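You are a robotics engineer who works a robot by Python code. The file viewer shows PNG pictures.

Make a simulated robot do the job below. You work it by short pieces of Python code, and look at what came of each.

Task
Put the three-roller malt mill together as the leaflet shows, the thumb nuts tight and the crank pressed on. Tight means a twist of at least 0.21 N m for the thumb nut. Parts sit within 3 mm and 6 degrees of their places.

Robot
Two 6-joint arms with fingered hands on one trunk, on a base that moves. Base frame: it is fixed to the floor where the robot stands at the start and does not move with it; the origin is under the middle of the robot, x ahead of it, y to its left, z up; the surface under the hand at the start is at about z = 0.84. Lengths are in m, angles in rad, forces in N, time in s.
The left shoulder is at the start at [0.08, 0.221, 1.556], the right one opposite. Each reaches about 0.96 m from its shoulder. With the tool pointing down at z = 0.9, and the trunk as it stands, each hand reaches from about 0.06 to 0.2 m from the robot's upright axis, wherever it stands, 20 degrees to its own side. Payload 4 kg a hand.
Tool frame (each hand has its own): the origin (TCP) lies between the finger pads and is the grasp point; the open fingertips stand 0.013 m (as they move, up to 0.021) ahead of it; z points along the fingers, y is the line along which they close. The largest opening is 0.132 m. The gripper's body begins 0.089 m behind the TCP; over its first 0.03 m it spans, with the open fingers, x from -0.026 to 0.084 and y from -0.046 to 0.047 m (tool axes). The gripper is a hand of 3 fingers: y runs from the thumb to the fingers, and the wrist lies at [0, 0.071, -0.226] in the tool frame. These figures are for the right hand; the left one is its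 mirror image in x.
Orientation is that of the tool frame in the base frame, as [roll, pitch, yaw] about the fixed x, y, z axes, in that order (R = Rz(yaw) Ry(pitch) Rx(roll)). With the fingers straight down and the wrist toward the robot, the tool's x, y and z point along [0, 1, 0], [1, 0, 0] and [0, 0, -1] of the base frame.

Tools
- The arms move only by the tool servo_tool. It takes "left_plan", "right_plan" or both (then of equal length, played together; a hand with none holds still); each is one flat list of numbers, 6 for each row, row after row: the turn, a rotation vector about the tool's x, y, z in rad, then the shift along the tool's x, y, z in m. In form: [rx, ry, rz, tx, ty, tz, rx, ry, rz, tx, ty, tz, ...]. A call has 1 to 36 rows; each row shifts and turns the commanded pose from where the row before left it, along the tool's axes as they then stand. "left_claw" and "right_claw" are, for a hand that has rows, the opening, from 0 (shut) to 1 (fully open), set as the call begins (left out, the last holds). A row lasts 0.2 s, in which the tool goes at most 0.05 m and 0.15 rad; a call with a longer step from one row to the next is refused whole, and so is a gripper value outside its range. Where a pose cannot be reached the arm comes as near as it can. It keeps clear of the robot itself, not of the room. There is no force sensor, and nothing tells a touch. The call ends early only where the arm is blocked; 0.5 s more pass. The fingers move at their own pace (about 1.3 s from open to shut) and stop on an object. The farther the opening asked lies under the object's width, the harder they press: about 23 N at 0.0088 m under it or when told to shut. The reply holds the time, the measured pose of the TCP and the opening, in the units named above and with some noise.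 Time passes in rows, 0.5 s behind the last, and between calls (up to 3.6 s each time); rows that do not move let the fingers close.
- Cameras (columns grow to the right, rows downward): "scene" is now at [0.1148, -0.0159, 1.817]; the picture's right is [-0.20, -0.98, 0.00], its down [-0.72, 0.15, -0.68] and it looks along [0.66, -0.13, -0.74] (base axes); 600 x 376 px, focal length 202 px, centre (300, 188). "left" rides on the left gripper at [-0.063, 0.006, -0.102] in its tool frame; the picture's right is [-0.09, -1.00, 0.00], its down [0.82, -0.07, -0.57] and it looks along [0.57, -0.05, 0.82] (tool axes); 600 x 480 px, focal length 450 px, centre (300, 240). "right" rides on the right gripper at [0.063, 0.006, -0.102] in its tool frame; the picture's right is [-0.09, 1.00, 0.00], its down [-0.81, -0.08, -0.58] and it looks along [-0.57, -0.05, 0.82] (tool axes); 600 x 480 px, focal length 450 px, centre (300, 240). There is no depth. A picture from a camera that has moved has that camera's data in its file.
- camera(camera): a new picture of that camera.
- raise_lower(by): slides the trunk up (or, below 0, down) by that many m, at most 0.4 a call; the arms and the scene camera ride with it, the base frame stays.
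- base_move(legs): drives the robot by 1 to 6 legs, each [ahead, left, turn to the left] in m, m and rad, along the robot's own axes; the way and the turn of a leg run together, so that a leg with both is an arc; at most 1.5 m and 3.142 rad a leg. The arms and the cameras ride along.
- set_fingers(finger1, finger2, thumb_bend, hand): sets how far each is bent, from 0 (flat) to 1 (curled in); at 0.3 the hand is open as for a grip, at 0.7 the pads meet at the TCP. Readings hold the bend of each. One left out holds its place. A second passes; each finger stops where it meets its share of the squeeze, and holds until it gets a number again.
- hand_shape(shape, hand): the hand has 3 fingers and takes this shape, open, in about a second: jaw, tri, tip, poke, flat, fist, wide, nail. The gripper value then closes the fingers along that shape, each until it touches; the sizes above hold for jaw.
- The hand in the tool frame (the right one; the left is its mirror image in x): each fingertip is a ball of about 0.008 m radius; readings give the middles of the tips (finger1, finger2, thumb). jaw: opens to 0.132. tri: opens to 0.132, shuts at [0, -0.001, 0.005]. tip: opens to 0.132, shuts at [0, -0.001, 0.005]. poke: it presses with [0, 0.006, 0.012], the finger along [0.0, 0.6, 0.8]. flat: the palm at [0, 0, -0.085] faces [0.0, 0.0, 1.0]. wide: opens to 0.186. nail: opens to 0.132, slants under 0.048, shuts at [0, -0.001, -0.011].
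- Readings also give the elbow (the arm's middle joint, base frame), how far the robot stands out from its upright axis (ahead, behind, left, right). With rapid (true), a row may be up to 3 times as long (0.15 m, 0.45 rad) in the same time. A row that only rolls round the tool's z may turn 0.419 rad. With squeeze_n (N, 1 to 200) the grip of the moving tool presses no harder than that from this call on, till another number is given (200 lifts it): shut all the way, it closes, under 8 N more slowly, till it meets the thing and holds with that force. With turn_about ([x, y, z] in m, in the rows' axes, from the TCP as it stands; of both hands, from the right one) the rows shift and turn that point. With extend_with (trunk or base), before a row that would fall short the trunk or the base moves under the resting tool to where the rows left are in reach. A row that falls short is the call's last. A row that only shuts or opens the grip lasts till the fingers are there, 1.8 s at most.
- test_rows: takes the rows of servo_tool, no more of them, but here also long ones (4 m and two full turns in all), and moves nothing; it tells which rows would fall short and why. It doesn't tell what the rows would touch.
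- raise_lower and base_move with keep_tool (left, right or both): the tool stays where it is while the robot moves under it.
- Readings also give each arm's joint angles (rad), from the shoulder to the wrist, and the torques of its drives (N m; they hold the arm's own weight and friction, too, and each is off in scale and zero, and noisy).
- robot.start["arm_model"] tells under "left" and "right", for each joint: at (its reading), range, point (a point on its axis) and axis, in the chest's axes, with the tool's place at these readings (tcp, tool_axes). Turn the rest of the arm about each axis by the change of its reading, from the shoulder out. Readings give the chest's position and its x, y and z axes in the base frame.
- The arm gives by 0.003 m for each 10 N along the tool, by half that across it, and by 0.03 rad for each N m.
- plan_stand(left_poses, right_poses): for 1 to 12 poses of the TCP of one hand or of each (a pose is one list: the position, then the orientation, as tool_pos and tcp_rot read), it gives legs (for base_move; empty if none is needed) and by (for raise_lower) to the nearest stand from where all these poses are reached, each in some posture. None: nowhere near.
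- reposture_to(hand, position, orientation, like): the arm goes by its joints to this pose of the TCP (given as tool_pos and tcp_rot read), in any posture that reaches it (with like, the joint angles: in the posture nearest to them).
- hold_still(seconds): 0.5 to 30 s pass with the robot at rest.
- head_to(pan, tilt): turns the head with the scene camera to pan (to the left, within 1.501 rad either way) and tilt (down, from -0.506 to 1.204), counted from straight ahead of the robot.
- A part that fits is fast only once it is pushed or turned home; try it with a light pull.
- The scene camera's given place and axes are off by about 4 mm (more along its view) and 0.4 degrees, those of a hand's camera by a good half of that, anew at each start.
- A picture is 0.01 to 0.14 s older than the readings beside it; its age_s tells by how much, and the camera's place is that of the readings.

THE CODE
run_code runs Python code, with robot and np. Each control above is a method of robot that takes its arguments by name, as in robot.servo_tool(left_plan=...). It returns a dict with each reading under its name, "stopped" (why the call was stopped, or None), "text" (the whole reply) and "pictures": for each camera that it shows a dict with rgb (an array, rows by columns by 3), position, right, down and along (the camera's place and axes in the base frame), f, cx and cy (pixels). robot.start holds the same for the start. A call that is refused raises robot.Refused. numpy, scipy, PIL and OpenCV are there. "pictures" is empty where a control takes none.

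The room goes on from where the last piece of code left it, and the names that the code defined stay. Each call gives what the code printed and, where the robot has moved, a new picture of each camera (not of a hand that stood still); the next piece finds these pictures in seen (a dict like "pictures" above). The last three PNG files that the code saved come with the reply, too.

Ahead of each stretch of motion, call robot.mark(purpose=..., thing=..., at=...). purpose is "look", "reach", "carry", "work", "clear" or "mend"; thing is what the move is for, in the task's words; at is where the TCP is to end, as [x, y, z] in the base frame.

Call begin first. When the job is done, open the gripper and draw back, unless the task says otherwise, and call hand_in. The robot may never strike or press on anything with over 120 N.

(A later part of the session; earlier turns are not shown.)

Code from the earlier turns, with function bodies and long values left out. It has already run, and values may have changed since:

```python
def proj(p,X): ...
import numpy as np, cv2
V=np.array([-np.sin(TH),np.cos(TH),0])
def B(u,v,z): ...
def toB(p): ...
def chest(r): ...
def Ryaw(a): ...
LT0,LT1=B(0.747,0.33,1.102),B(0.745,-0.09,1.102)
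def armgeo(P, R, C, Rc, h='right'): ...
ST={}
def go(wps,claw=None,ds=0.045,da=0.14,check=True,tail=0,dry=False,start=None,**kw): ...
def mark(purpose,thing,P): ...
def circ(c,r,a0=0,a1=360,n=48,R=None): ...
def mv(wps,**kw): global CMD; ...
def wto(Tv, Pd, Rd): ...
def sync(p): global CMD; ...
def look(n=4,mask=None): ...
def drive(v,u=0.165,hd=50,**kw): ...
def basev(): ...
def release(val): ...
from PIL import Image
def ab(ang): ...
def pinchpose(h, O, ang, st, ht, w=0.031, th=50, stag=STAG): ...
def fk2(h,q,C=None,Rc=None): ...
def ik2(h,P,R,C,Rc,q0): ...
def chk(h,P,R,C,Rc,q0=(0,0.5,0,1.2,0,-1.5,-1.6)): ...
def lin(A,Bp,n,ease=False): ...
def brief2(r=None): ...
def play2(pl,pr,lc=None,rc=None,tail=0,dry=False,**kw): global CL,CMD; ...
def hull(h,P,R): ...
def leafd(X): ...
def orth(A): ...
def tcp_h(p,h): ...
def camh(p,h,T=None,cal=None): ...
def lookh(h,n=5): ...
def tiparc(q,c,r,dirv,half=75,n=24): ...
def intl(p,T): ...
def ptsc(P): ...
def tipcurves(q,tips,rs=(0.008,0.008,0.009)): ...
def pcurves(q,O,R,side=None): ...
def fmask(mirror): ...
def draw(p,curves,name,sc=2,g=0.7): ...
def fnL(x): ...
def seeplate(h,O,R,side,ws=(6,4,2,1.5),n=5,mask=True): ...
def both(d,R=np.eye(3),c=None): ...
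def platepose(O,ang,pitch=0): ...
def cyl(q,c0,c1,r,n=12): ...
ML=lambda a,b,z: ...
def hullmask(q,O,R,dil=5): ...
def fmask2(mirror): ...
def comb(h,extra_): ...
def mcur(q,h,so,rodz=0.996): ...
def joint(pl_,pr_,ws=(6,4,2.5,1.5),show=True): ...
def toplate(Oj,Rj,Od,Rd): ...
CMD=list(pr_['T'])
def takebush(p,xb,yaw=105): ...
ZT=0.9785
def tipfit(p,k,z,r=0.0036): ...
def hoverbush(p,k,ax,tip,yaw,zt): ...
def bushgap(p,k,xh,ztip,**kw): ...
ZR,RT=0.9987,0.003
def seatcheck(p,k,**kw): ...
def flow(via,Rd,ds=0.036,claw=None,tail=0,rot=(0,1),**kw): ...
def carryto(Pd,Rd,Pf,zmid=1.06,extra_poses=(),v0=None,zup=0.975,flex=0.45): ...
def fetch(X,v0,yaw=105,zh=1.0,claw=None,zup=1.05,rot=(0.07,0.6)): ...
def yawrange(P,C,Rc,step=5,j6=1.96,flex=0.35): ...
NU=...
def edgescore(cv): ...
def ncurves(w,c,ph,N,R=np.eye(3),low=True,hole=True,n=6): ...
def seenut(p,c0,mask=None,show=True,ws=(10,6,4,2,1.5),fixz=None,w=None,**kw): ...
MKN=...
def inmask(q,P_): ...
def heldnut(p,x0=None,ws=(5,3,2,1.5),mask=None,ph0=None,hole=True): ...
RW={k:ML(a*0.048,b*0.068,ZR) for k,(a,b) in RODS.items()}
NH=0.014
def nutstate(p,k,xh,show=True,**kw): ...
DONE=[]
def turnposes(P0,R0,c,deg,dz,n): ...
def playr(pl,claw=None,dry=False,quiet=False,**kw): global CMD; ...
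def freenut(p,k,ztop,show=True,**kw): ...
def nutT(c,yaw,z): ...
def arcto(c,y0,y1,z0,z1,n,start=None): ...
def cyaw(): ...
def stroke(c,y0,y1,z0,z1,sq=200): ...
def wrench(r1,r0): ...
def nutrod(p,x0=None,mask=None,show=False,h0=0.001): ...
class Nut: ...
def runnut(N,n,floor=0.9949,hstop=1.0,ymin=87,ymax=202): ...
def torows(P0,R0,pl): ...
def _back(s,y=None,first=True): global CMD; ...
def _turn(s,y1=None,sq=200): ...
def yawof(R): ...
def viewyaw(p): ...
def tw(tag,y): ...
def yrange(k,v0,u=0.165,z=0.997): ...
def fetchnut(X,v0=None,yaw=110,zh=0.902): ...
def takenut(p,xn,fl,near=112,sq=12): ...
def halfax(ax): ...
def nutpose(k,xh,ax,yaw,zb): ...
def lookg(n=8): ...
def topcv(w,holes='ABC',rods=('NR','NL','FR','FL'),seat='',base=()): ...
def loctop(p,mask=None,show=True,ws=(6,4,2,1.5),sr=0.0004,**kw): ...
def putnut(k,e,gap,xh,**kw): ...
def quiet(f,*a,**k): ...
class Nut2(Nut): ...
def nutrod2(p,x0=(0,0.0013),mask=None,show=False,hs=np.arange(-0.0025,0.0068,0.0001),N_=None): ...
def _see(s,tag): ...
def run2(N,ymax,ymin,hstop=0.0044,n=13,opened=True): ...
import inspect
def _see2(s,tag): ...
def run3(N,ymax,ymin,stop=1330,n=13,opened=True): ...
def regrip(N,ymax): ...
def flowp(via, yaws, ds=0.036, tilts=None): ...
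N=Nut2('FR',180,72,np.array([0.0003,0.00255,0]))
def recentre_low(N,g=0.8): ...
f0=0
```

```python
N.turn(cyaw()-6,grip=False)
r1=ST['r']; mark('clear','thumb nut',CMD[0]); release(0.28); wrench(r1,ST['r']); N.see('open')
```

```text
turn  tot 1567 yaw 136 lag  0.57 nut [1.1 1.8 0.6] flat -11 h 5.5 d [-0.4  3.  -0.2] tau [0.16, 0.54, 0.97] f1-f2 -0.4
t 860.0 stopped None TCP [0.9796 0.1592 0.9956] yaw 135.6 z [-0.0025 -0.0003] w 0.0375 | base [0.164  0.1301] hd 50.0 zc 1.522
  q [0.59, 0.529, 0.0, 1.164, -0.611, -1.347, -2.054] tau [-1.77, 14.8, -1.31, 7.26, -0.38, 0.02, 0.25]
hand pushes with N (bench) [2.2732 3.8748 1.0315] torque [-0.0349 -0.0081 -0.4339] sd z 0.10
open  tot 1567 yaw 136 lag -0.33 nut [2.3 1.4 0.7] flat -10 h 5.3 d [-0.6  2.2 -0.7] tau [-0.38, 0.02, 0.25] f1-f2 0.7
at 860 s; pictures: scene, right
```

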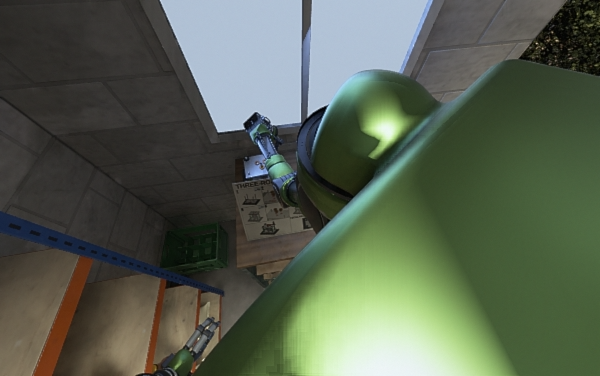

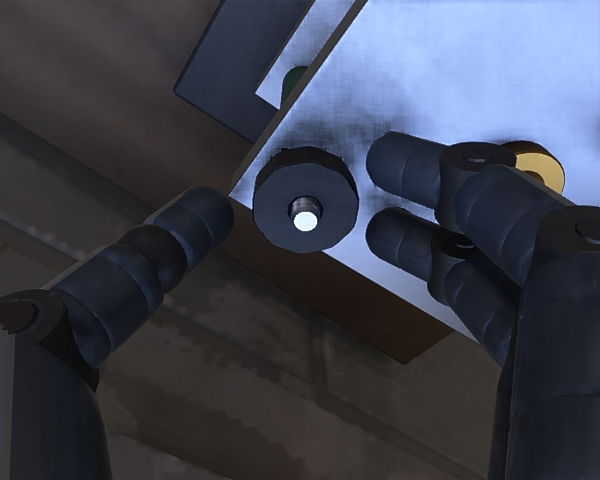

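```python
DONE.append('FR'); sync(look()); X=NU['n3']; v0=-0.075
b0=toB(CMD[0]); bx=toB(X)-[0,v0-basev(),0]
wp=flowp([b0,[b0[0],b0[1],1.028],[0.962,0.09,1.046],[0.89,-0.17,1.035],[bx[0],bx[1],0.99]],[cyaw(),cyaw()-2,125,112,110])
C,Rc=chest(ST['r']); print(min(armgeo(P,R,C,Rc)[1] for P,R,_ in wp))
mark('reach','thumb nut',X)
r=mv(wp,claw=0.3,tail=0); assert r is not None and r['stopped'] is None
p=drive(v0); pN3a=p
xn,tn,fl=seenut(p,X,show=True,fixz=0.870,ws=(12,8,4,2,1.5)); print(toB(xn),fl)
```

```text
0.12960161412044566
rows 19 leaflet clearance 0.130 min flex 1.22
t 864.4 stopped None TCP [ 0.7228 -0.3481  0.9862] yaw 110.5 z [0.004  0.0064] w 0.0397 | base [0.1635 0.1287] hd 50.0 zc 1.5217
  q [1.686, 0.211, 0.0, 1.614, -0.271, -1.182, -2.717] tau [-1.25, 10.5, -1.15, 7.68, -0.17, 0.17, 0.16]
t 866.9 stopped None TCP [ 0.7228 -0.558   0.9873] yaw 110.0 z [0.0021 0.0001] w 0.0397 | base [ 0.1638 -0.0794] hd 49.7 zc 1.523
  q [1.686, 0.209, 0.0, 1.618, -0.271, -1.183, -2.719] tau [-2.22, 11.54, -1.34, 7.21, -0.19, 0.39, 0.28]
edgefit n 104 med|r| 0.25 p90 0.58 sd(mm) [0.04 0.05]
nut [ 0.7224 -0.5515  0.87  ] flat at bench 30 contrast 42.7/30.2 in tool mm [ -2.3042   6.2004 117.5073]
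[ 0.7224 -0.5515  0.87  ] 29.579099744600512
at 867 s; pictures: scene, right, left, a.png
```

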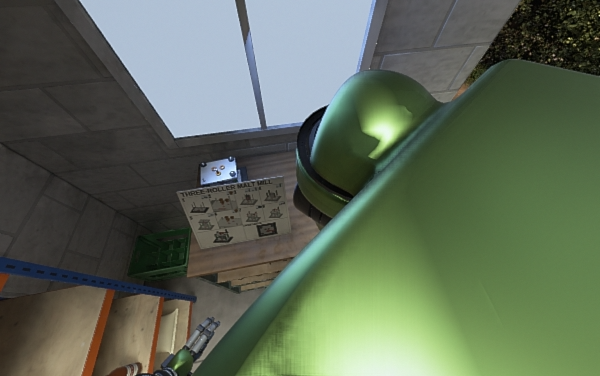

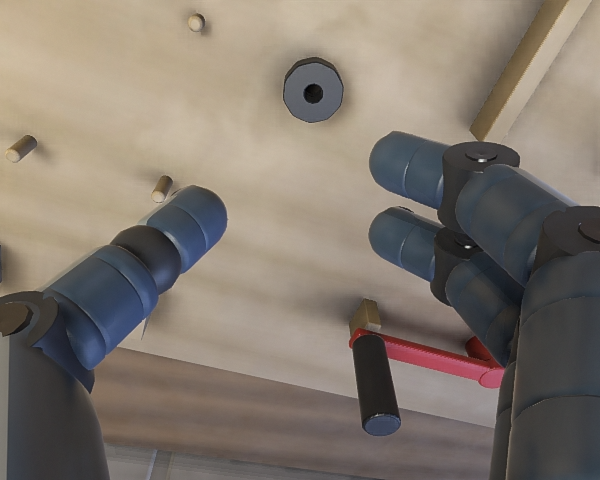

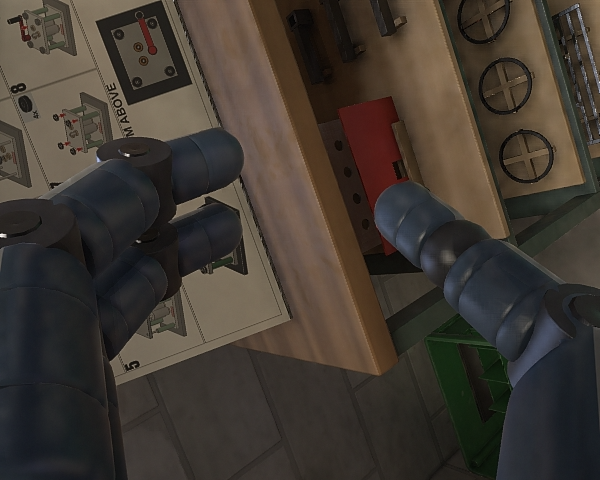

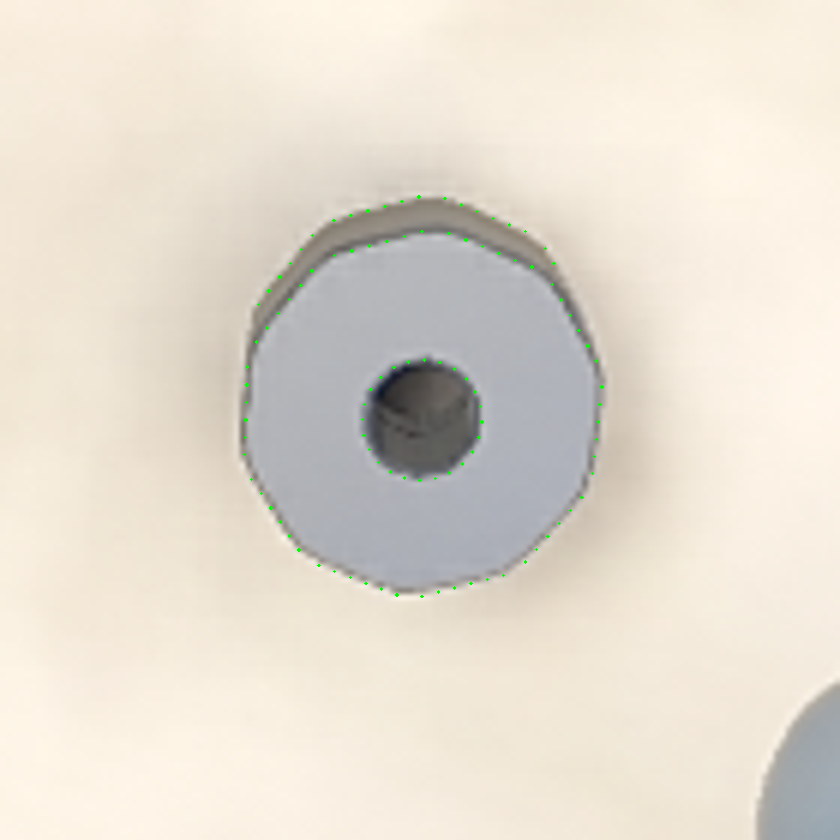

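```python
pCr2=lookg(6)
p,xh,ax,ph=takenut(p,xn,fl,near=108); pN3b=p
k='NL'; C,Rc=chest(ST['r'])
for v0 in (0.03,0.06,0.09):
    C2=C+V*(v0-basev())
    for y in (204,196,140,84,76):
        P_,R_=nutpose(k,xh,ax,y,ZR-0.018); g=armgeo(P_,R_,C2,Rc); q_,e_=ik2('right',P_,R_,C2,Rc,(0.3,0.5,0,1.2,-0.3,-1.5,-1.0-(y-80)/65)); print(v0,y,None if g is None else np.round(g,3),np.round(q_,2),'%.4f'%e_)
```

```text
rows 7 leaflet clearance 0.310 min flex 1.28
t 868.6 stopped None TCP [ 0.7226 -0.5529  0.8713] yaw 101.8 z [0.0002 0.0088] w 0.0397 | base [ 0.1637 -0.0802] hd 49.7 zc 1.5225
  q [1.656, 0.223, 0.0, 1.26, -0.449, -0.929, -2.395] tau [-1.79, 11.28, -1.38, 7.15, -0.21, 0.21, 0.2]
edgefit n 104 med|r| 0.27 p90 0.61 sd(mm) [0.1  0.03 0.17]
nut [ 0.7223 -0.5518  0.87  ] flat at bench 27 contrast 36.5/19.4 in tool mm [-0.8387  1.2838  1.5825]
t 870.1 stopped None TCP [ 0.7226 -0.553   0.8713] yaw 101.8 z [0.0002 0.0088] w 0.0229 | base [ 0.1638 -0.0804] hd 49.7 zc 1.5225
  q [1.656, 0.223, 0.0, 1.26, -0.449, -0.929, -2.395] tau [-1.75, 11.13, -1.22, 7.07, -0.2, 0.17, 0.19]
  tips [[0.0119, 0.018, 0.0053], [-0.012, 0.0183, 0.0048], [0.0004, -0.0192, 0.0031]] [0.64, 0.64, 0.63]
t 871.5 stopped None TCP [ 0.7229 -0.5534  0.8919] yaw 101.8 z [0.0002 0.0088] w 0.0229 | base [ 0.1638 -0.0804] hd 49.7 zc 1.5225
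  q [1.656, 0.216, 0.0, 1.332, -0.428, -0.986, -2.428] tau [-1.07, 10.34, -1.29, 7.27, -0.13, 0.1, 0.17]
[[0.0119, 0.018, 0.0053], [-0.012, 0.0183, 0.0048], [0.0004, -0.0192, 0.0031]]
edgefit n 93 med|r| 0.25 p90 0.88 sd(mm) [0.07 0.03 0.13 0.14 0.11]
held nut top mm [-0.9009  0.6299  1.5318] tilt deg [-0.4169  0.7298] flat off -5 contrast 40.6/21.9
0.03 204 [1.159 0.117 0.998 0.603] [ 0.24  0.41  0.    1.36 -0.15 -1.09 -2.91] 0.0000
0.03 196 [1.147 0.118 1.027 0.606] [ 0.22  0.41  0.    1.35 -0.26 -1.11 -2.74] 0.0000
0.03 140 [0.897 0.125 1.474 0.65 ] [ 0.14  0.57  0.    1.09 -0.69 -1.55 -1.74] 0.0000
0.03 84 [0.416 0.155 1.852 0.705] [ 0.18  0.84  0.    0.6  -0.5  -1.93 -0.84] 0.0000
0.03 76 [0.328 0.163 1.868 0.711] [ 0.19  0.89  0.    0.5  -0.43 -1.95 -0.69] 0.0000
0.06 204 [1.232 0.115 1.016 0.589] [ 0.28  0.36  0.    1.43 -0.12 -1.11 -2.96] 0.0000
0.06 196 [1.223 0.116 1.041 0.59 ] [ 0.27  0.36  0.    1.42 -0.22 -1.13 -2.79] 0.0000
0.06 140 [1.002 0.121 1.481 0.632] [ 0.18  0.5   0.    1.2  -0.68 -1.55 -1.8 ] 0.0000
0.06 84 [0.603 0.144 1.911 0.688] [ 0.21  0.74  0.    0.79 -0.54 -2.   -0.92] 0.0000
0.06 76 [0.544 0.149 1.946 0.694] [ 0.22  0.8   0.    0.68 -0.47 -2.01 -0.77] 0.0045
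0.09 204 [1.297 0.114 1.032 0.575] [ 0.33  0.31  0.    1.5  -0.09 -1.12 -3.  ] 0.0037
0.09 196 [1.29  0.114 1.051 0.576] [ 0.32  0.32  0.    1.49 -0.19 -1.14 -2.85] 0.0000
0.09 140 [1.093 0.118 1.481 0.616] [ 0.23  0.45  0.    1.29 -0.67 -1.55 -1.86] 0.0000
0.09 84 [0.739 0.135 1.943 0.672] [ 0.25  0.67  0.    0.9  -0.57 -2.01 -0.99] 0.0048
0.09 76 [0.689 0.139 1.987 0.679] [ 0.27  0.75  0.    0.75 -0.49 -2.01 -0.83] 0.0143
at 871 s; pictures: scene, right
```

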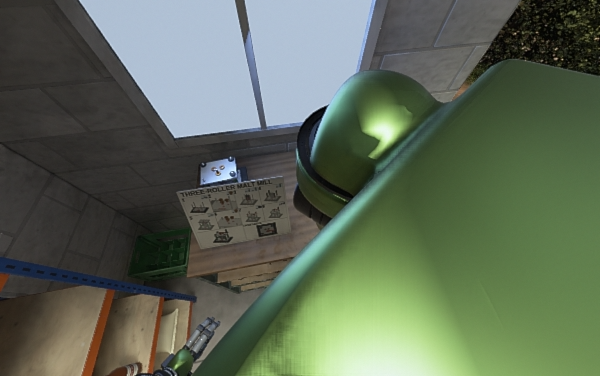

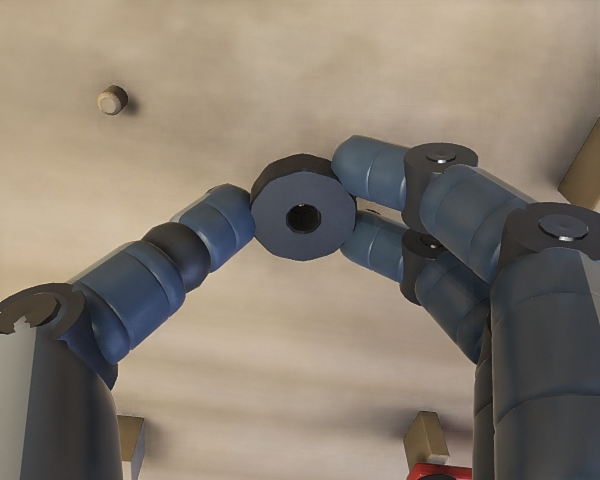

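```python
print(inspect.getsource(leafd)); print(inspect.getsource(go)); print(toB(LT0),toB(LT1))
C2=C+V*(0.03-basev())
cor=np.array([[x,y,z] for x in (-0.026,0.084) for y in (-0.046,0.047) for z in (-0.089,-0.119)])
for y in (204,180,150,120,100,88):
    P_,R_=nutpose(k,xh,ax,y,ZR-0.018); W_=np.array([toB(P_+R_@c) for c in cor]); print(y,W_[:,0].min().round(3),W_[:,2].min().round(3))
```

```text
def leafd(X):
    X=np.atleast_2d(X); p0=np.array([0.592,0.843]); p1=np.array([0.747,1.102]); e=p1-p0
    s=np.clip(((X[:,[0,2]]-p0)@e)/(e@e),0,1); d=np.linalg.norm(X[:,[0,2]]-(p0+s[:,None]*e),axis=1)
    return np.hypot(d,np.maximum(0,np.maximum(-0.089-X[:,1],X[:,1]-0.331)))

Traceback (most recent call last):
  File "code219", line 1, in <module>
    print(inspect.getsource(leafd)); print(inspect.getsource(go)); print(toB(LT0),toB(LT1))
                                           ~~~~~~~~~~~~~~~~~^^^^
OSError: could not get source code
at 871 s; pictures: none, as the robot has not moved
```

```python
cor=np.array([[x,y,z] for x in (-0.026,0.084) for y in (-0.046,0.047) for z in (-0.089,-0.119)])
for kk in ('NL','NR'):
  for y in (204,180,150,120,100,88):
    P_,R_=nutpose(kk,xh,ax,y,ZR-0.018); W_=np.array([toB(P_+R_@c) for c in cor]); print(kk,y,W_[:,0].min().round(3),W_[:,2].min().round(3),leafd(W_).min().round(3))
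```

```text
NL 204 0.817 1.085 0.071
NL 180 0.823 1.085 0.077
NL 150 0.787 1.085 0.042
NL 120 0.772 1.085 0.029
NL 100 0.777 1.085 0.033
NL 88 0.782 1.085 0.038
NR 204 0.829 1.085 0.083
NR 180 0.835 1.085 0.089
NR 150 0.798 1.085 0.053
NR 120 0.784 1.085 0.039
NR 100 0.789 1.085 0.044
NR 88 0.794 1.085 0.049
at 871 s; pictures: none, as the robot has not moved
```

```python
yh=198; Pd,Rd=nutpose(k,xh,ax,yh,ZR+0.036); v0=0.03
b0=toB(CMD[0]); ba=toB(Pd-V*(v0-basev())); print(b0,ba)
via=[b0,[b0[0],b0[1]+0.003,0.965],[0.78,-0.42,1.02],[0.87,-0.2,1.052],[0.875,0.02,1.055],ba]
wp=flowp(via,[cyaw(),cyaw(),108,140,175,198]); wp[-1]=(wp[-1][0],Rd,0.05)
C,Rc=chest(ST['r'])
for P,R,_ in wp:
    W_=np.array([toB(P+R@c) for c in cor]); print(toB(P),round(yawof(R)),np.round(armgeo(P,R,C,Rc),3),leafd(W_).min().round(3))
print(robot.test_rows(right_plan=torows(*CMD,[(P,R) for P,R,_ in wp]))['text'])
```

```text
[ 0.7228 -0.5531  0.8918] [0.8699 0.1749 1.0502]
[ 0.7228 -0.5526  0.9227] 102 [1.24  0.313 0.989 0.587] 0.413
[ 0.7228 -0.5513  0.9509] 102 [1.324 0.314 1.065 0.569] 0.411
[ 0.7232 -0.5484  0.9703] 102 [1.381 0.314 1.119 0.556] 0.408
[ 0.7298 -0.5327  0.9853] 102 [1.44  0.308 1.172 0.542] 0.392
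[ 0.7427 -0.5039  0.9982] 103 [1.503 0.295 1.23  0.527] 0.363
[ 0.7592 -0.4673  1.0089] 105 [1.558 0.278 1.287 0.513] 0.327
[ 0.7756 -0.4302  1.0177] 107 [1.598 0.259 1.336 0.503] 0.291
[ 0.7901 -0.398   1.0249] 110 [1.624 0.242 1.372 0.497] 0.261
[ 0.8071 -0.3651  1.0318] 114 [1.636 0.224 1.395 0.493] 0.233
[ 0.8252 -0.3312  1.0382] 118 [1.638 0.207 1.407 0.493] 0.206
[ 0.8426 -0.2964  1.0437] 124 [1.633 0.192 1.408 0.494] 0.181
[ 0.8573 -0.2609  1.048 ] 130 [1.626 0.178 1.403 0.496] 0.159
[ 0.8671 -0.2247  1.051 ] 136 [1.623 0.166 1.394 0.497] 0.139
[ 0.8705 -0.1881  1.0523] 142 [1.629 0.157 1.387 0.495] 0.121
[ 0.8719 -0.151   1.0531] 148 [1.631 0.151 1.378 0.495] 0.108
[ 0.8731 -0.1136  1.0538] 154 [1.624 0.148 1.365 0.496] 0.1
[ 0.874  -0.0764  1.0544] 160 [1.609 0.148 1.349 0.5  ] 0.084
[ 0.8746 -0.0401  1.0547] 166 [1.586 0.149 1.331 0.506] 0.077
[ 0.8749 -0.0049  1.055 ] 171 [1.555 0.15  1.311 0.514] 0.08
[0.875  0.0289 1.055 ] 176 [1.519 0.15  1.29  0.523] 0.087
[0.8746 0.0611 1.0546] 181 [1.477 0.151 1.266 0.534] 0.09
[0.8737 0.0919 1.0537] 186 [1.431 0.152 1.241 0.545] 0.087
[0.8726 0.1212 1.0527] 190 [1.381 0.152 1.214 0.556] 0.085
[0.8713 0.1488 1.0515] 194 [1.328 0.153 1.185 0.568] 0.082
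[0.8699 0.1749 1.0502] 198 [1.27  0.154 1.16  0.581] 0.08
every row is in reach
right fingertips at the last pose, as now bent (base frame): [[0.87, -0.049, 1.047], [0.868, -0.025, 1.047], [0.907, -0.034, 1.049]]
at 871 s; pictures: scene
```

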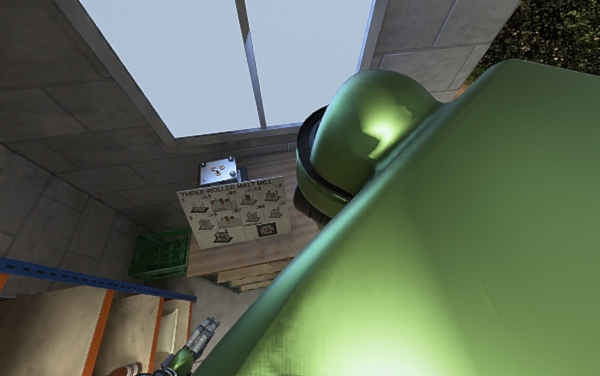

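```python
mark('carry','thumb nut',Pd)
r=mv(wp,tail=0); assert r is not None and r['stopped'] is None
p=drive(v0)
p=lookg(); xh,ax,ph,bt=nutstate(p,k,xh)
q=p['cv'][0][0]; u0=proj(q,RW[k]).ravel()
draw(p,[(q,circ(RW[k],RT,n=16)),(q,circ(np.r_[RW[k][:2],ZT],0.0046,n=20))],'b.png',sc=3)
Image.open('b.png').crop((int(u0[0]*3)-200,int(u0[1]*3)-220,int(u0[0]*3)+200,int(u0[1]*3)+180)).resize((800,800)).save('b.png')
```

```text
rows 25 leaflet clearance 0.148 min flex 1.45
t 877.6 stopped None TCP [0.8684 0.1749 1.0501] yaw -162.2 z [-0.003   0.0043] w 0.0223 | base [ 0.1654 -0.0779] hd 49.7 zc 1.5224
  q [0.225, 0.414, 0.0, 1.51, -0.215, -1.258, -2.815] tau [-1.45, 13.93, -1.18, 6.94, 0.09, 0.37, 0.13]
t 879.6 stopped None TCP [0.8688 0.2804 1.0508] yaw -162.1 z [-0.0046  0.0059] w 0.0223 | base [0.1637 0.0269] hd 49.7 zc 1.5231
  q [0.227, 0.414, 0.0, 1.511, -0.215, -1.26, -2.817] tau [-2.47, 14.09, -1.57, 7.04, -0.07, 0.37, 0.2]
edgefit n 93 med|r| 0.20 p90 0.63 sd(mm) [0.12 0.03 0.21 0.14 0.1 ]
held nut top mm [-1.0391 -0.0945  1.8351] tilt deg [-0.1519  0.9338] flat off -5 contrast 36.6/18.4
edgefit n 48 med|r| 0.16 p90 0.80 sd(mm) [0.18 0.23 0.31 1.04 0.72 0.4 ]
locate d(mm,bench) [-1.6865 -1.1015  0.6714] rot [ 0.0019 -0.0008 -0.0005]
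nut bottom vs rod end [-2.4826 -5.0717 37.2592] above plate 57.5 axis [-0.7397 -0.5906] cmd-read [0. 0. 0.]
at 880 s; pictures: scene, right, left, a.png, b.png
```

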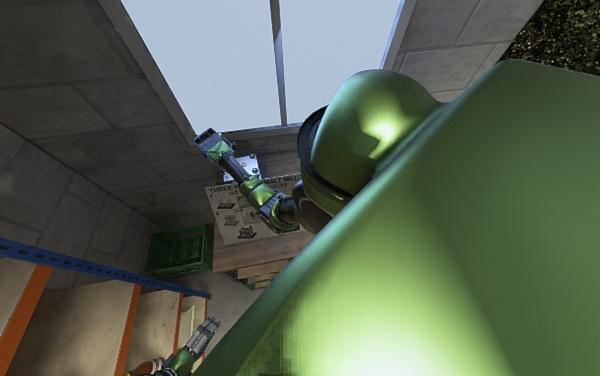

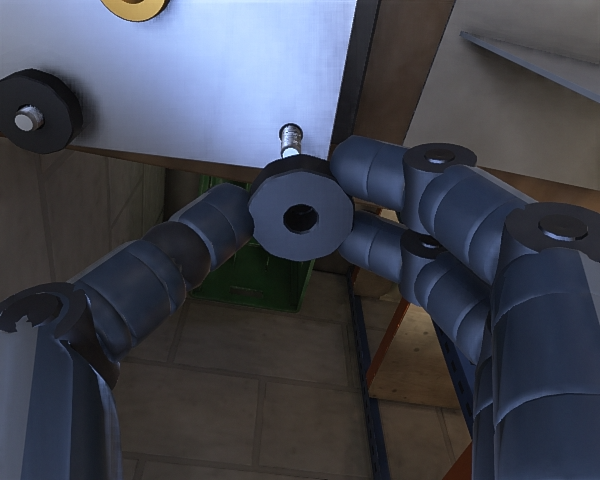

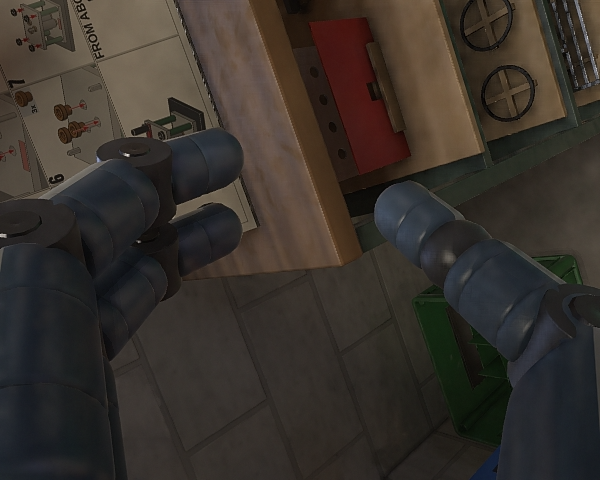

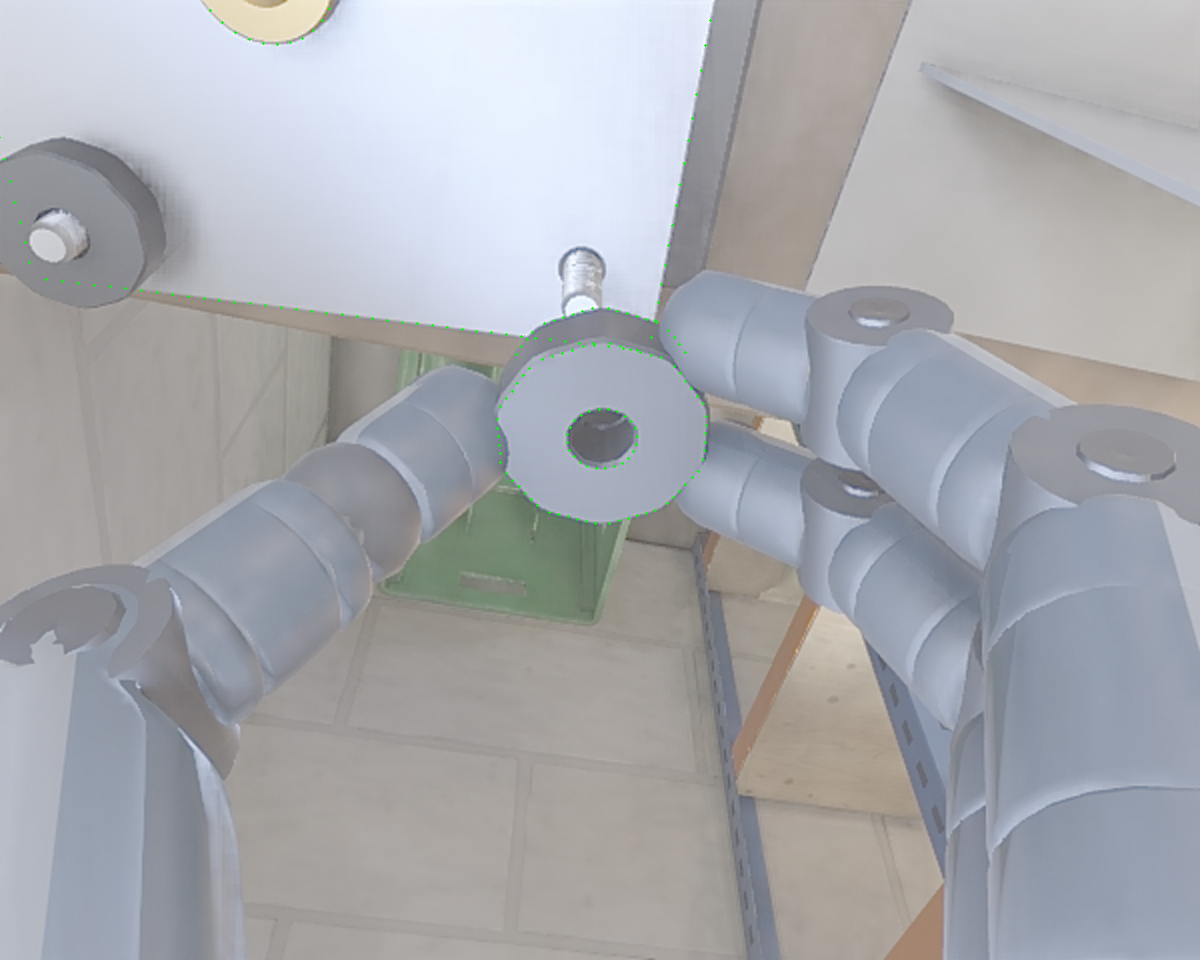

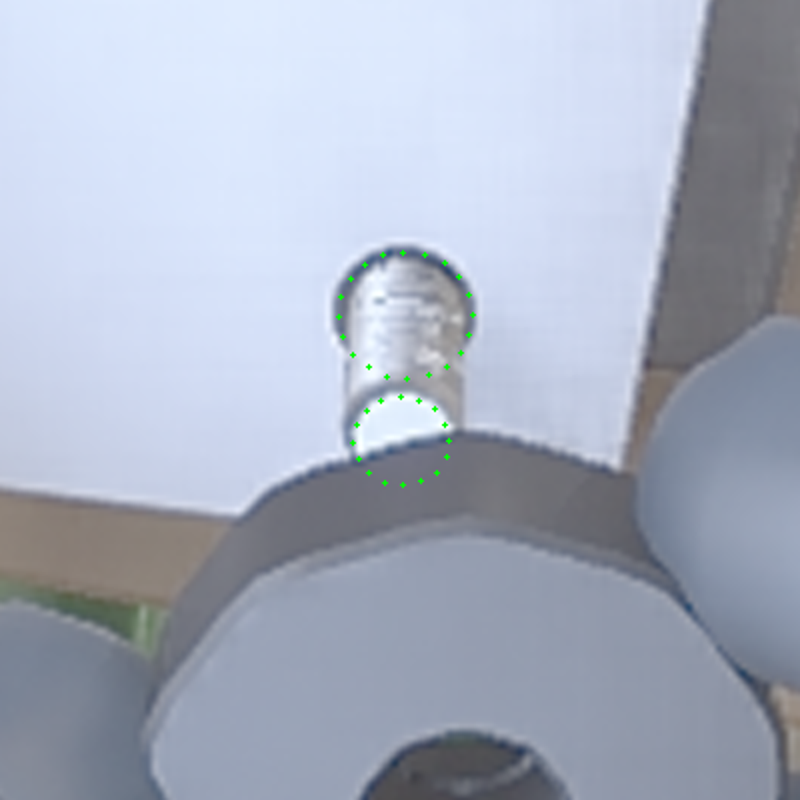

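```python
xh,ax,ph,bt=nutstate(p,k,xh,show=False,rods=('FL',))
AIM=B(-0.0002,0.0006,0)
Rd=Ryaw(198); Pd=np.r_[RW[k][:2],ZR+0.004]+AIM-Rd@(xh[:3]-ax*NH)
P1,R1=wto(p['Tv'],Pd,Rd); R1=Ryaw(198); mark('carry','thumb nut',P1)
mid=np.r_[P1[:2],P1[2]+0.4*(CMD[0][2]-P1[2])]
mv([(mid,R1),(P1,R1)],tail=3)
p=lookg(); xh,ax,ph,bt=nutstate(p,k,xh,rods=('FL',))
```

```text
edgefit n 94 med|r| 0.26 p90 0.61 sd(mm) [0.12 0.03 0.22 0.15 0.11]
held nut top mm [-1.0151 -0.0959  1.7866] tilt deg [-0.1149  0.8565] flat off -4 contrast 36.1/18.6
edgefit n 62 med|r| 0.12 p90 0.42 sd(mm) [0.11 0.15 0.14 0.54 0.39 0.3 ]
locate d(mm,bench) [-1.7749 -0.6458 -0.1098] rot [0.0009 0.     0.    ]
nut bottom vs rod end [-2.596  -4.6516 36.525 ] above plate 56.7 axis [-0.609  -0.5459] cmd-read [0. 0. 0.]
rows 5 leaflet clearance 0.134 min flex 1.40
t 880.7 stopped None TCP [0.87   0.2862 1.0193] yaw -162.0 z [ 0.0031 -0.0011] w 0.0217 | base [0.1651 0.0291] hd 49.7 zc 1.5223
  q [0.218, 0.405, 0.0, 1.426, -0.234, -1.168, -2.789] tau [-1.61, 13.29, -1.45, 7.54, -0.13, 0.33, 0.19]
edgefit n 94 med|r| 0.30 p90 0.83 sd(mm) [0.12 0.04 0.21 0.   0.11]
held nut top mm [-0.7553  0.3789  1.8127] tilt deg [0.6819 0.967 ] flat off -6 contrast 29.0/14.6
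edgefit n 37 med|r| 0.14 p90 1.01 sd(mm) [0.11 0.17 0.16 1.22 0.54 0.37]
locate d(mm,bench) [-1.4151  0.1409  0.0968] rot [ 0.0021 -0.0003  0.    ]
nut bottom vs rod end [-0.9557  1.4907  3.4837] above plate 23.7 axis [-0.9182 -1.0109] cmd-read [ 0.7675 -0.2869  0.6976]
at 881 s; pictures: scene, right, a.png
```

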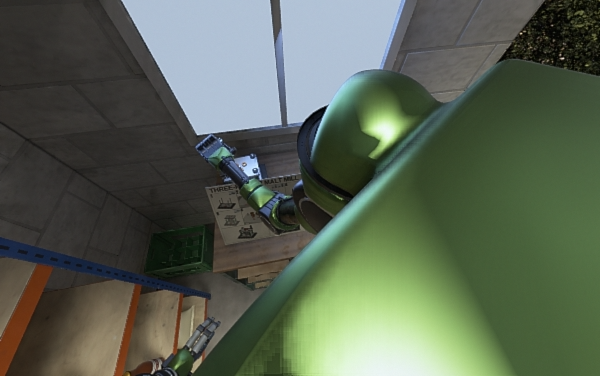

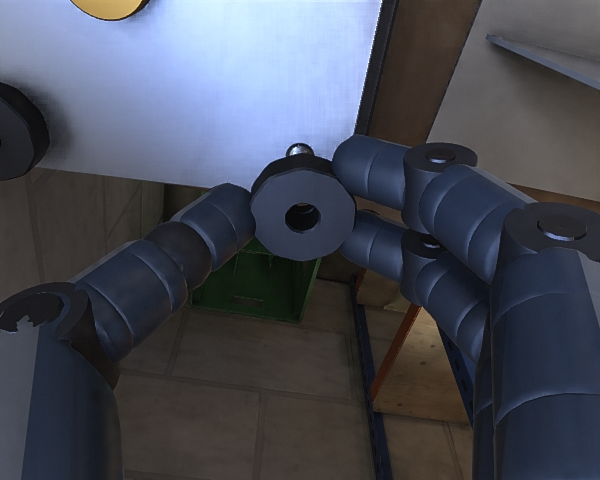

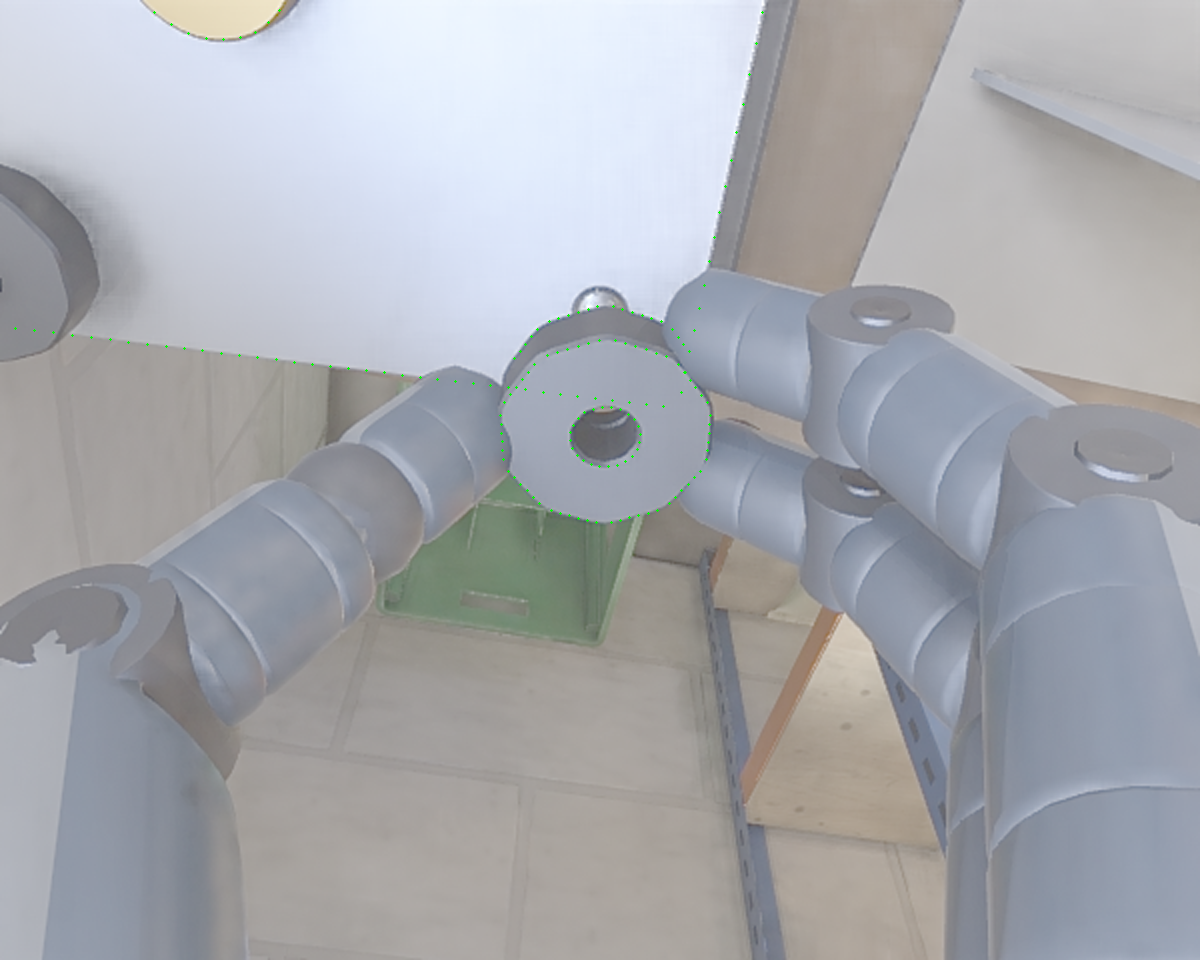

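```python
P0,R0=CMD; a=P0+B(0.00065,-0.00075,-0.001); b=a.copy(); b[2]=P0[2]-0.0035-0.005
mark('work','thumb nut',np.r_[a[:2],P0[2]-0.019])
playr([(a,R0),(a,R0)]+lin((a,R0),(b,R0),4),quiet=True); r=ST['r']
p=lookg(6); x2,ax2,ph2,bt=nutstate(p,k,xh,show=False,rods=('FL',)); print(r['right_joint torques'])
if bt[2]<ZR-0.003 and x2[2]>xh[2]-0.002 and abs(CMD[0][2]-p['T'][0][2])<0.002:
    c=b-[0,0,bt[2]+NH-ZR+0.0012]
    playr(lin((b,R0),(c,R0),5),quiet=True); r=ST['r']
    p=lookg(6); print(r['right_joint torques'],toB(CMD[0]-p['T'][0])*1000)
    x3,fl,h=nutrod3(p,np.r_[0,0.001],sp=0.004,mask=MKN); draw(p,p['ncv'],'a.png')
else: print('NOT ON')
```

```text
edgefit n 93 med|r| 0.43 p90 1.44 sd(mm) [0.13 0.05 0.23 0.19 0.15]
held nut top mm [-0.793   0.2984  1.9602] tilt deg [1.7561 0.919 ] flat off -1 contrast 19.1/13.9
edgefit n 37 med|r| 0.25 p90 0.53 sd(mm) [0.1  0.13 0.18 1.04 0.62 0.38]
locate d(mm,bench) [-2.0333 -0.667   0.3658] rot [ 0.0072  0.0008 -0.0001]
nut bottom vs rod end [-0.1605  1.3777 -4.7786] above plate 15.4 axis [-0.4864 -2.3112] cmd-read [-0.0375 -1.3427  0.5937]
[-1.83, 12.94, -1.67, 7.43, -0.07, 0.41, 0.26]
[-0.92, 14.91, -1.36, 7.87, -0.56, 0.78, 0.12] [-0.5433 -1.4292  1.1645]
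nut top in tool [ 0.7097  0.7101 -0.691 ] flat 12 h 0.2 tip score 1.00 nut score 5.44/2.21
at 884 s; pictures: scene, right, a.png
```

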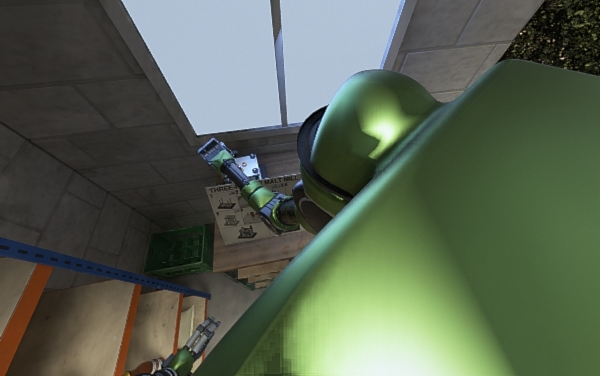

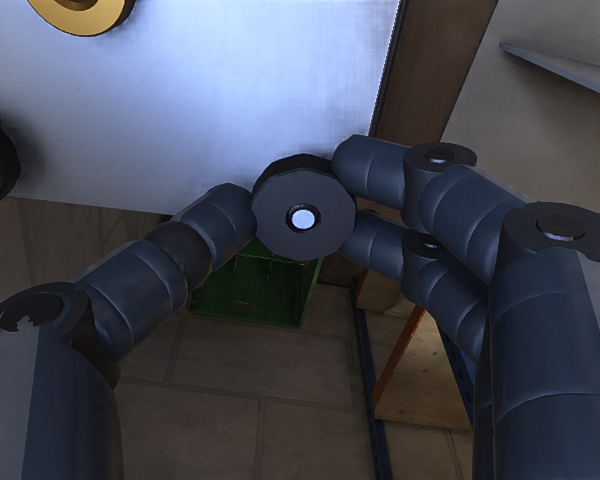

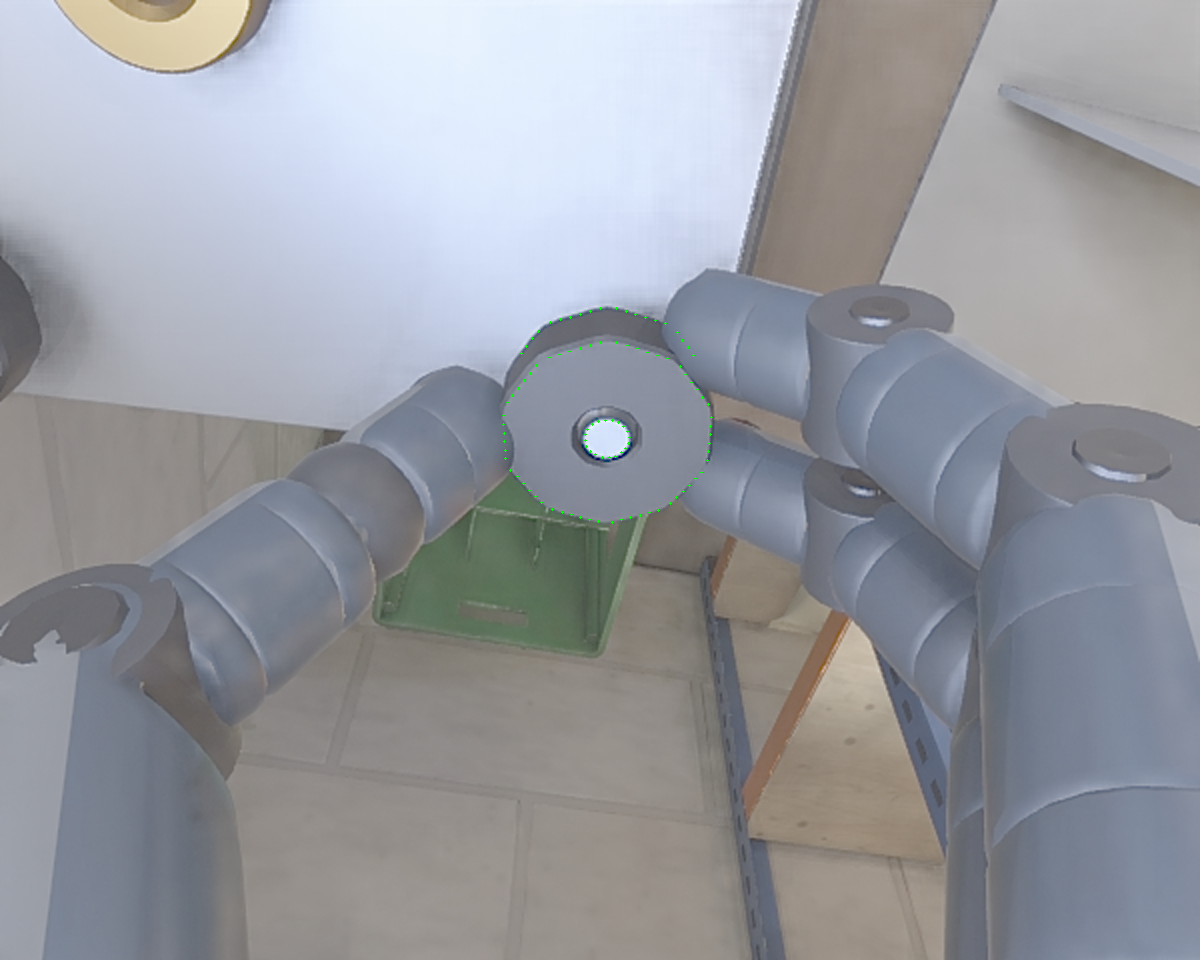

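```python
N=Nut2('NL',198,90,np.array([0.0,0.0012,0])); N.zmin=0.9942; N.see('start')
N.turn(90,grip=False)
release(0.28); N.see('open'); recentre_low(N,0.7); N.z=CMD[0][2]; N.back(min(200,N.fl+36*np.floor((200+12-N.fl)/36)),first=False)
draw(N.p,N.p['ncv'],'a.png'); print(ST['r']['right_joint angles'])
```

```text
start tot    0 yaw 198 lag -0.04 nut [0.2 0.7 0.3] flat  -4 h 0.3 d [-0.5 -1.4  1.2] tau [-0.56, 0.78, 0.12] f1-f2 -0.1
turn  tot  107 yaw  90 lag -0.07 nut [ 1.   0.8 -0.3] flat  -6 h 0.6 d [ 0.4 -1.4  2.1] tau [-1.07, -0.1, 0.6] f1-f2 -0.1
t 888.3 stopped None TCP [0.8709 0.2841 0.9981] yaw 89.8 z [-0.004  -0.0016] w 0.0375 | base [0.1654 0.0293] hd 49.7 zc 1.5223
  q [0.171, 0.799, 0.0, 0.696, -0.555, -1.936, -0.956] tau [-1.8, 16.97, -1.27, 6.32, -0.28, -0.48, 0.23]
open  tot  107 yaw  90 lag -0.13 nut [ 2.5  1.2 -0.6] flat  -8 h 0.5 d [ 0.2 -1.   1.5] tau [-0.28, -0.48, 0.23] f1-f2 0.0
low end off [-1.7981 -0.0746  0.    ]
open  tot  107 yaw 190 lag  0.10 nut [ 0.6  1.1 -0.6] flat   3 h 0.6 d [-0.2 -0.8  1.3] tau [-0.06, 0.35, 0.17] f1-f2 -0.8
[0.202, 0.414, 0.0, 1.356, -0.335, -1.152, -2.625]
at 891 s; pictures: scene, right, a.png
```

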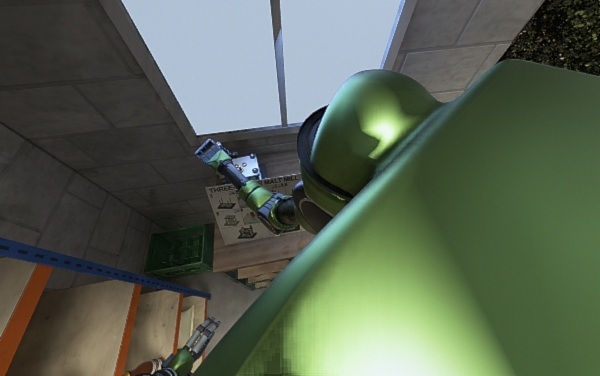

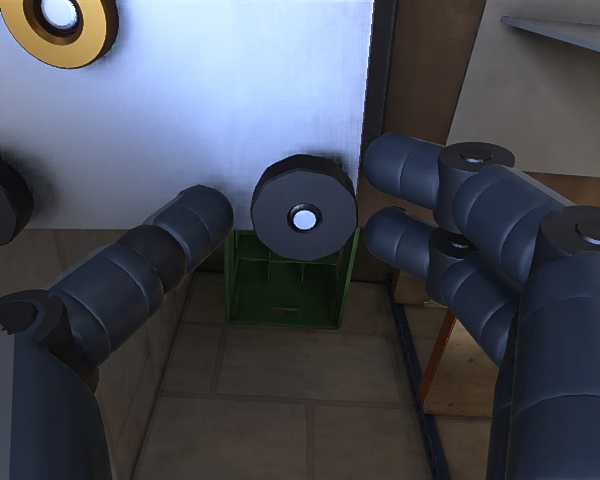

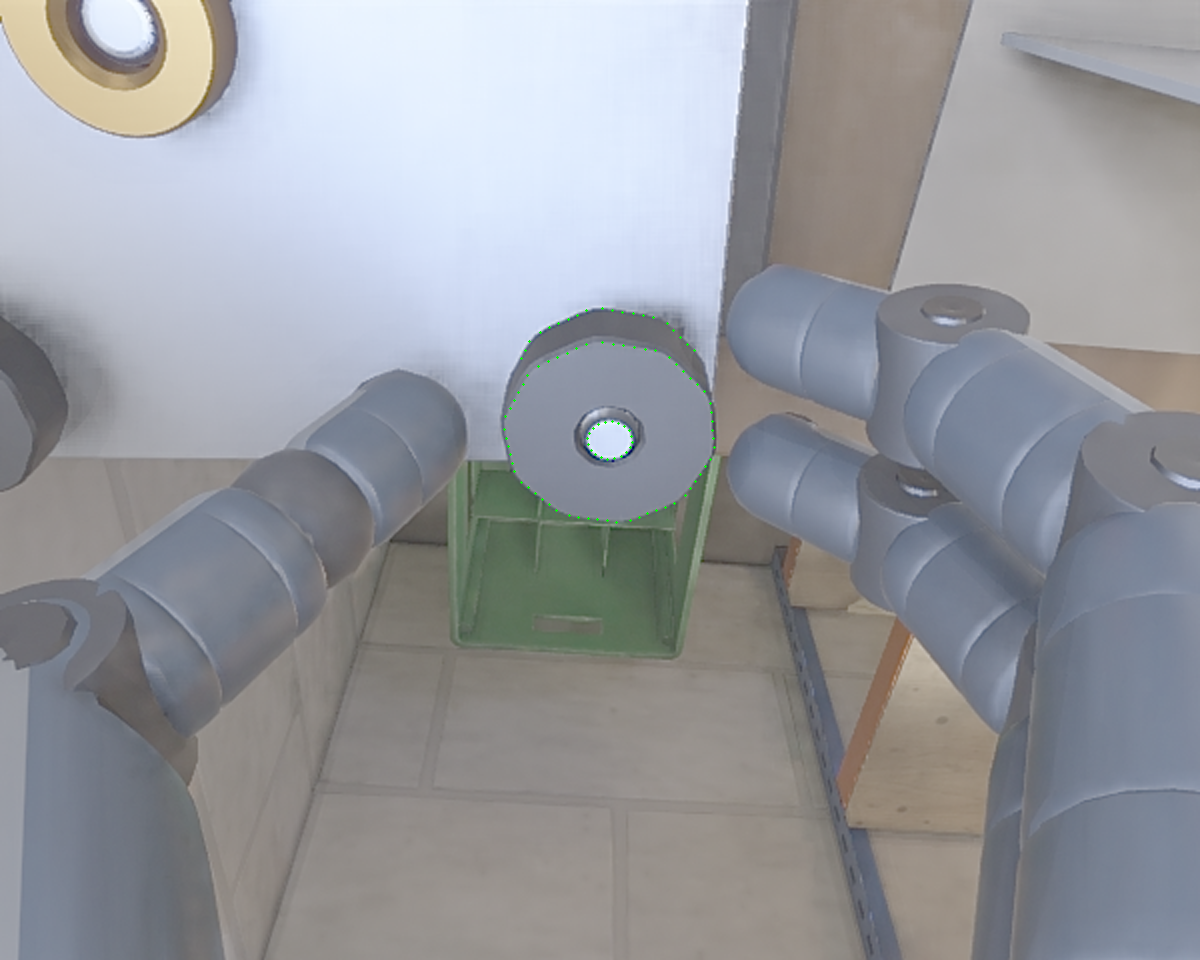

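```python
ok=run3(N,202,86,stop=1460,n=13); print(ok); draw(N.p,N.p['ncv'],'a.png')
```

```text
turn  tot  209 yaw  89 lag  0.05 nut [ 0.6  1.2 -0.7] flat   6 h 0.9 d [ 0.1 -1.1  1.5] tau [-0.72, -0.32, 0.36] f1-f2 0.2
open  tot  209 yaw 202 lag  0.09 nut [ 0.4  1.2 -0.7] flat   1 h 0.9 d [ 0.2 -0.6  1.1] tau [0.04, 0.2, 0.18] f1-f2 0.0
turn  tot  320 yaw  91 lag -0.04 nut [ 0.5  1.2 -0.5] flat  -1 h 1.3 d [ 0.2 -1.   0.4] tau [-0.68, -0.35, 0.4] f1-f2 -1.6
open  tot  320 yaw 198 lag -0.21 nut [ 0.4  1.1 -0.6] flat   2 h 1.4 d [-0.2 -0.4  1. ] tau [-0.05, 0.41, 0.22] f1-f2 -0.5
turn  tot  427 yaw  90 lag  0.16 nut [-0.2  1.5 -0.8] flat   6 h 1.7 d [ 0.3 -0.2  1.6] tau [-0.53, -0.09, 0.46] f1-f2 -1.2
open  tot  427 yaw 202 lag -0.19 nut [ 1.   2.1 -1.2] flat  -1 h 1.7 d [-0.3 -1.5  2.5] tau [0.05, 0.45, 0.16] f1-f2 -0.6
turn  tot  536 yaw  93 lag -0.04 nut [ 1.   1.7 -1. ] flat   5 h 2.1 d [ 0.3 -0.4  1. ] tau [-0.1, -0.15, 0.34] f1-f2 -1.1
open  tot  536 yaw 202 lag -0.04 nut [ 1.5  0.6 -0.8] flat   2 h 2.1 d [ 0.3 -0.6  0.9] tau [0.03, 0.37, 0.19] f1-f2 0.3
turn  tot  648 yaw  90 lag -0.13 nut [ 0.5  1.2 -1. ] flat   9 h 2.4 d [-0.1 -1.7  1.5] tau [-0.61, -0.3, 0.37] f1-f2 -0.4
open  tot  648 yaw 202 lag  0.22 nut [ 0.7  1.7 -0.7] flat   7 h 2.5 d [-0.5 -1.1  0.9] tau [0.07, 0.27, 0.17] f1-f2 -1.1
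turn  tot  764 yaw  86 lag  0.10 nut [ 0.6  1.2 -0.8] flat   8 h 2.9 d [-0.  -1.9  1.6] tau [-0.2, 0.06, 0.46] f1-f2 -0.5
open  tot  764 yaw 202 lag -0.14 nut [-0.1  1.4 -0.7] flat  -1 h 2.9 d [-1.1 -0.2  1. ] tau [0.02, 0.36, 0.17] f1-f2 -0.4
turn  tot  873 yaw  93 lag -0.38 nut [-0.   2.1 -0.9] flat   2 h 3.2 d [0.8 0.4 1.9] tau [-0.29, 0.06, 0.49] f1-f2 -2.2
open  tot  873 yaw 202 lag  0.07 nut [ 0.2  2.3 -0.7] flat  -1 h 3.1 d [-1.4 -0.2  0.5] tau [0.06, 0.41, 0.22] f1-f2 0.3
turn  tot  982 yaw  93 lag  0.01 nut [-0.2  1.3 -0.7] flat   5 h 3.5 d [ 0.6 -1.1  0.9] tau [-0.54, 0.21, 0.53] f1-f2 -2.3
open  tot  982 yaw 202 lag  0.10 nut [ 0.9  1.2 -0.4] flat  -2 h 3.6 d [-1.1 -1.3  0. ] tau [0.03, 0.36, 0.19] f1-f2 -0.5
turn  tot 1090 yaw  94 lag -0.21 nut [ 0.1  1.1 -0.6] flat   8 h 3.9 d [-0.1 -0.6  1.6] tau [0.27, -0.89, 0.1] f1-f2 -0.5
open  tot 1090 yaw 202 lag -0.21 nut [ 0.5  1.3 -0.3] flat   7 h 4.0 d [-0.7 -0.3 -0.1] tau [0.07, 0.3, 0.16] f1-f2 0.3
turn  tot 1206 yaw  86 lag -0.22 nut [-0.4  0.7 -0.5] flat  10 h 4.4 d [ 0.7 -1.9  1.3] tau [-0.73, -0.1, 0.5] f1-f2 -2.2
open  tot 1206 yaw 202 lag -0.17 nut [ 1.   1.3 -0.7] flat   1 h 4.5 d [-0.8 -1.4  1.5] tau [0.07, 0.31, 0.22] f1-f2 0.5
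turn  tot 1316 yaw  91 lag -0.27 nut [ 0.4  1.8 -0.9] flat   5 h 4.7 d [-1.   0.6  0.9] tau [0.18, -0.26, 0.13] f1-f2 -1.1
open  tot 1316 yaw 202 lag  0.08 nut [ 0.8  0.8 -0.4] flat   2 h 4.8 d [ 0.4 -1.7  0.8] tau [-0.08, 0.38, 0.28] f1-f2 -0.1
turn  tot 1428 yaw  90 lag  0.11 nut [ 0.1  0.9 -0.8] flat   2 h 5.2 d [-0.1  0.   2.7] tau [-0.97, -0.94, 0.35] f1-f2 -1.1
True
at 980 s; pictures: scene, right, a.png
```

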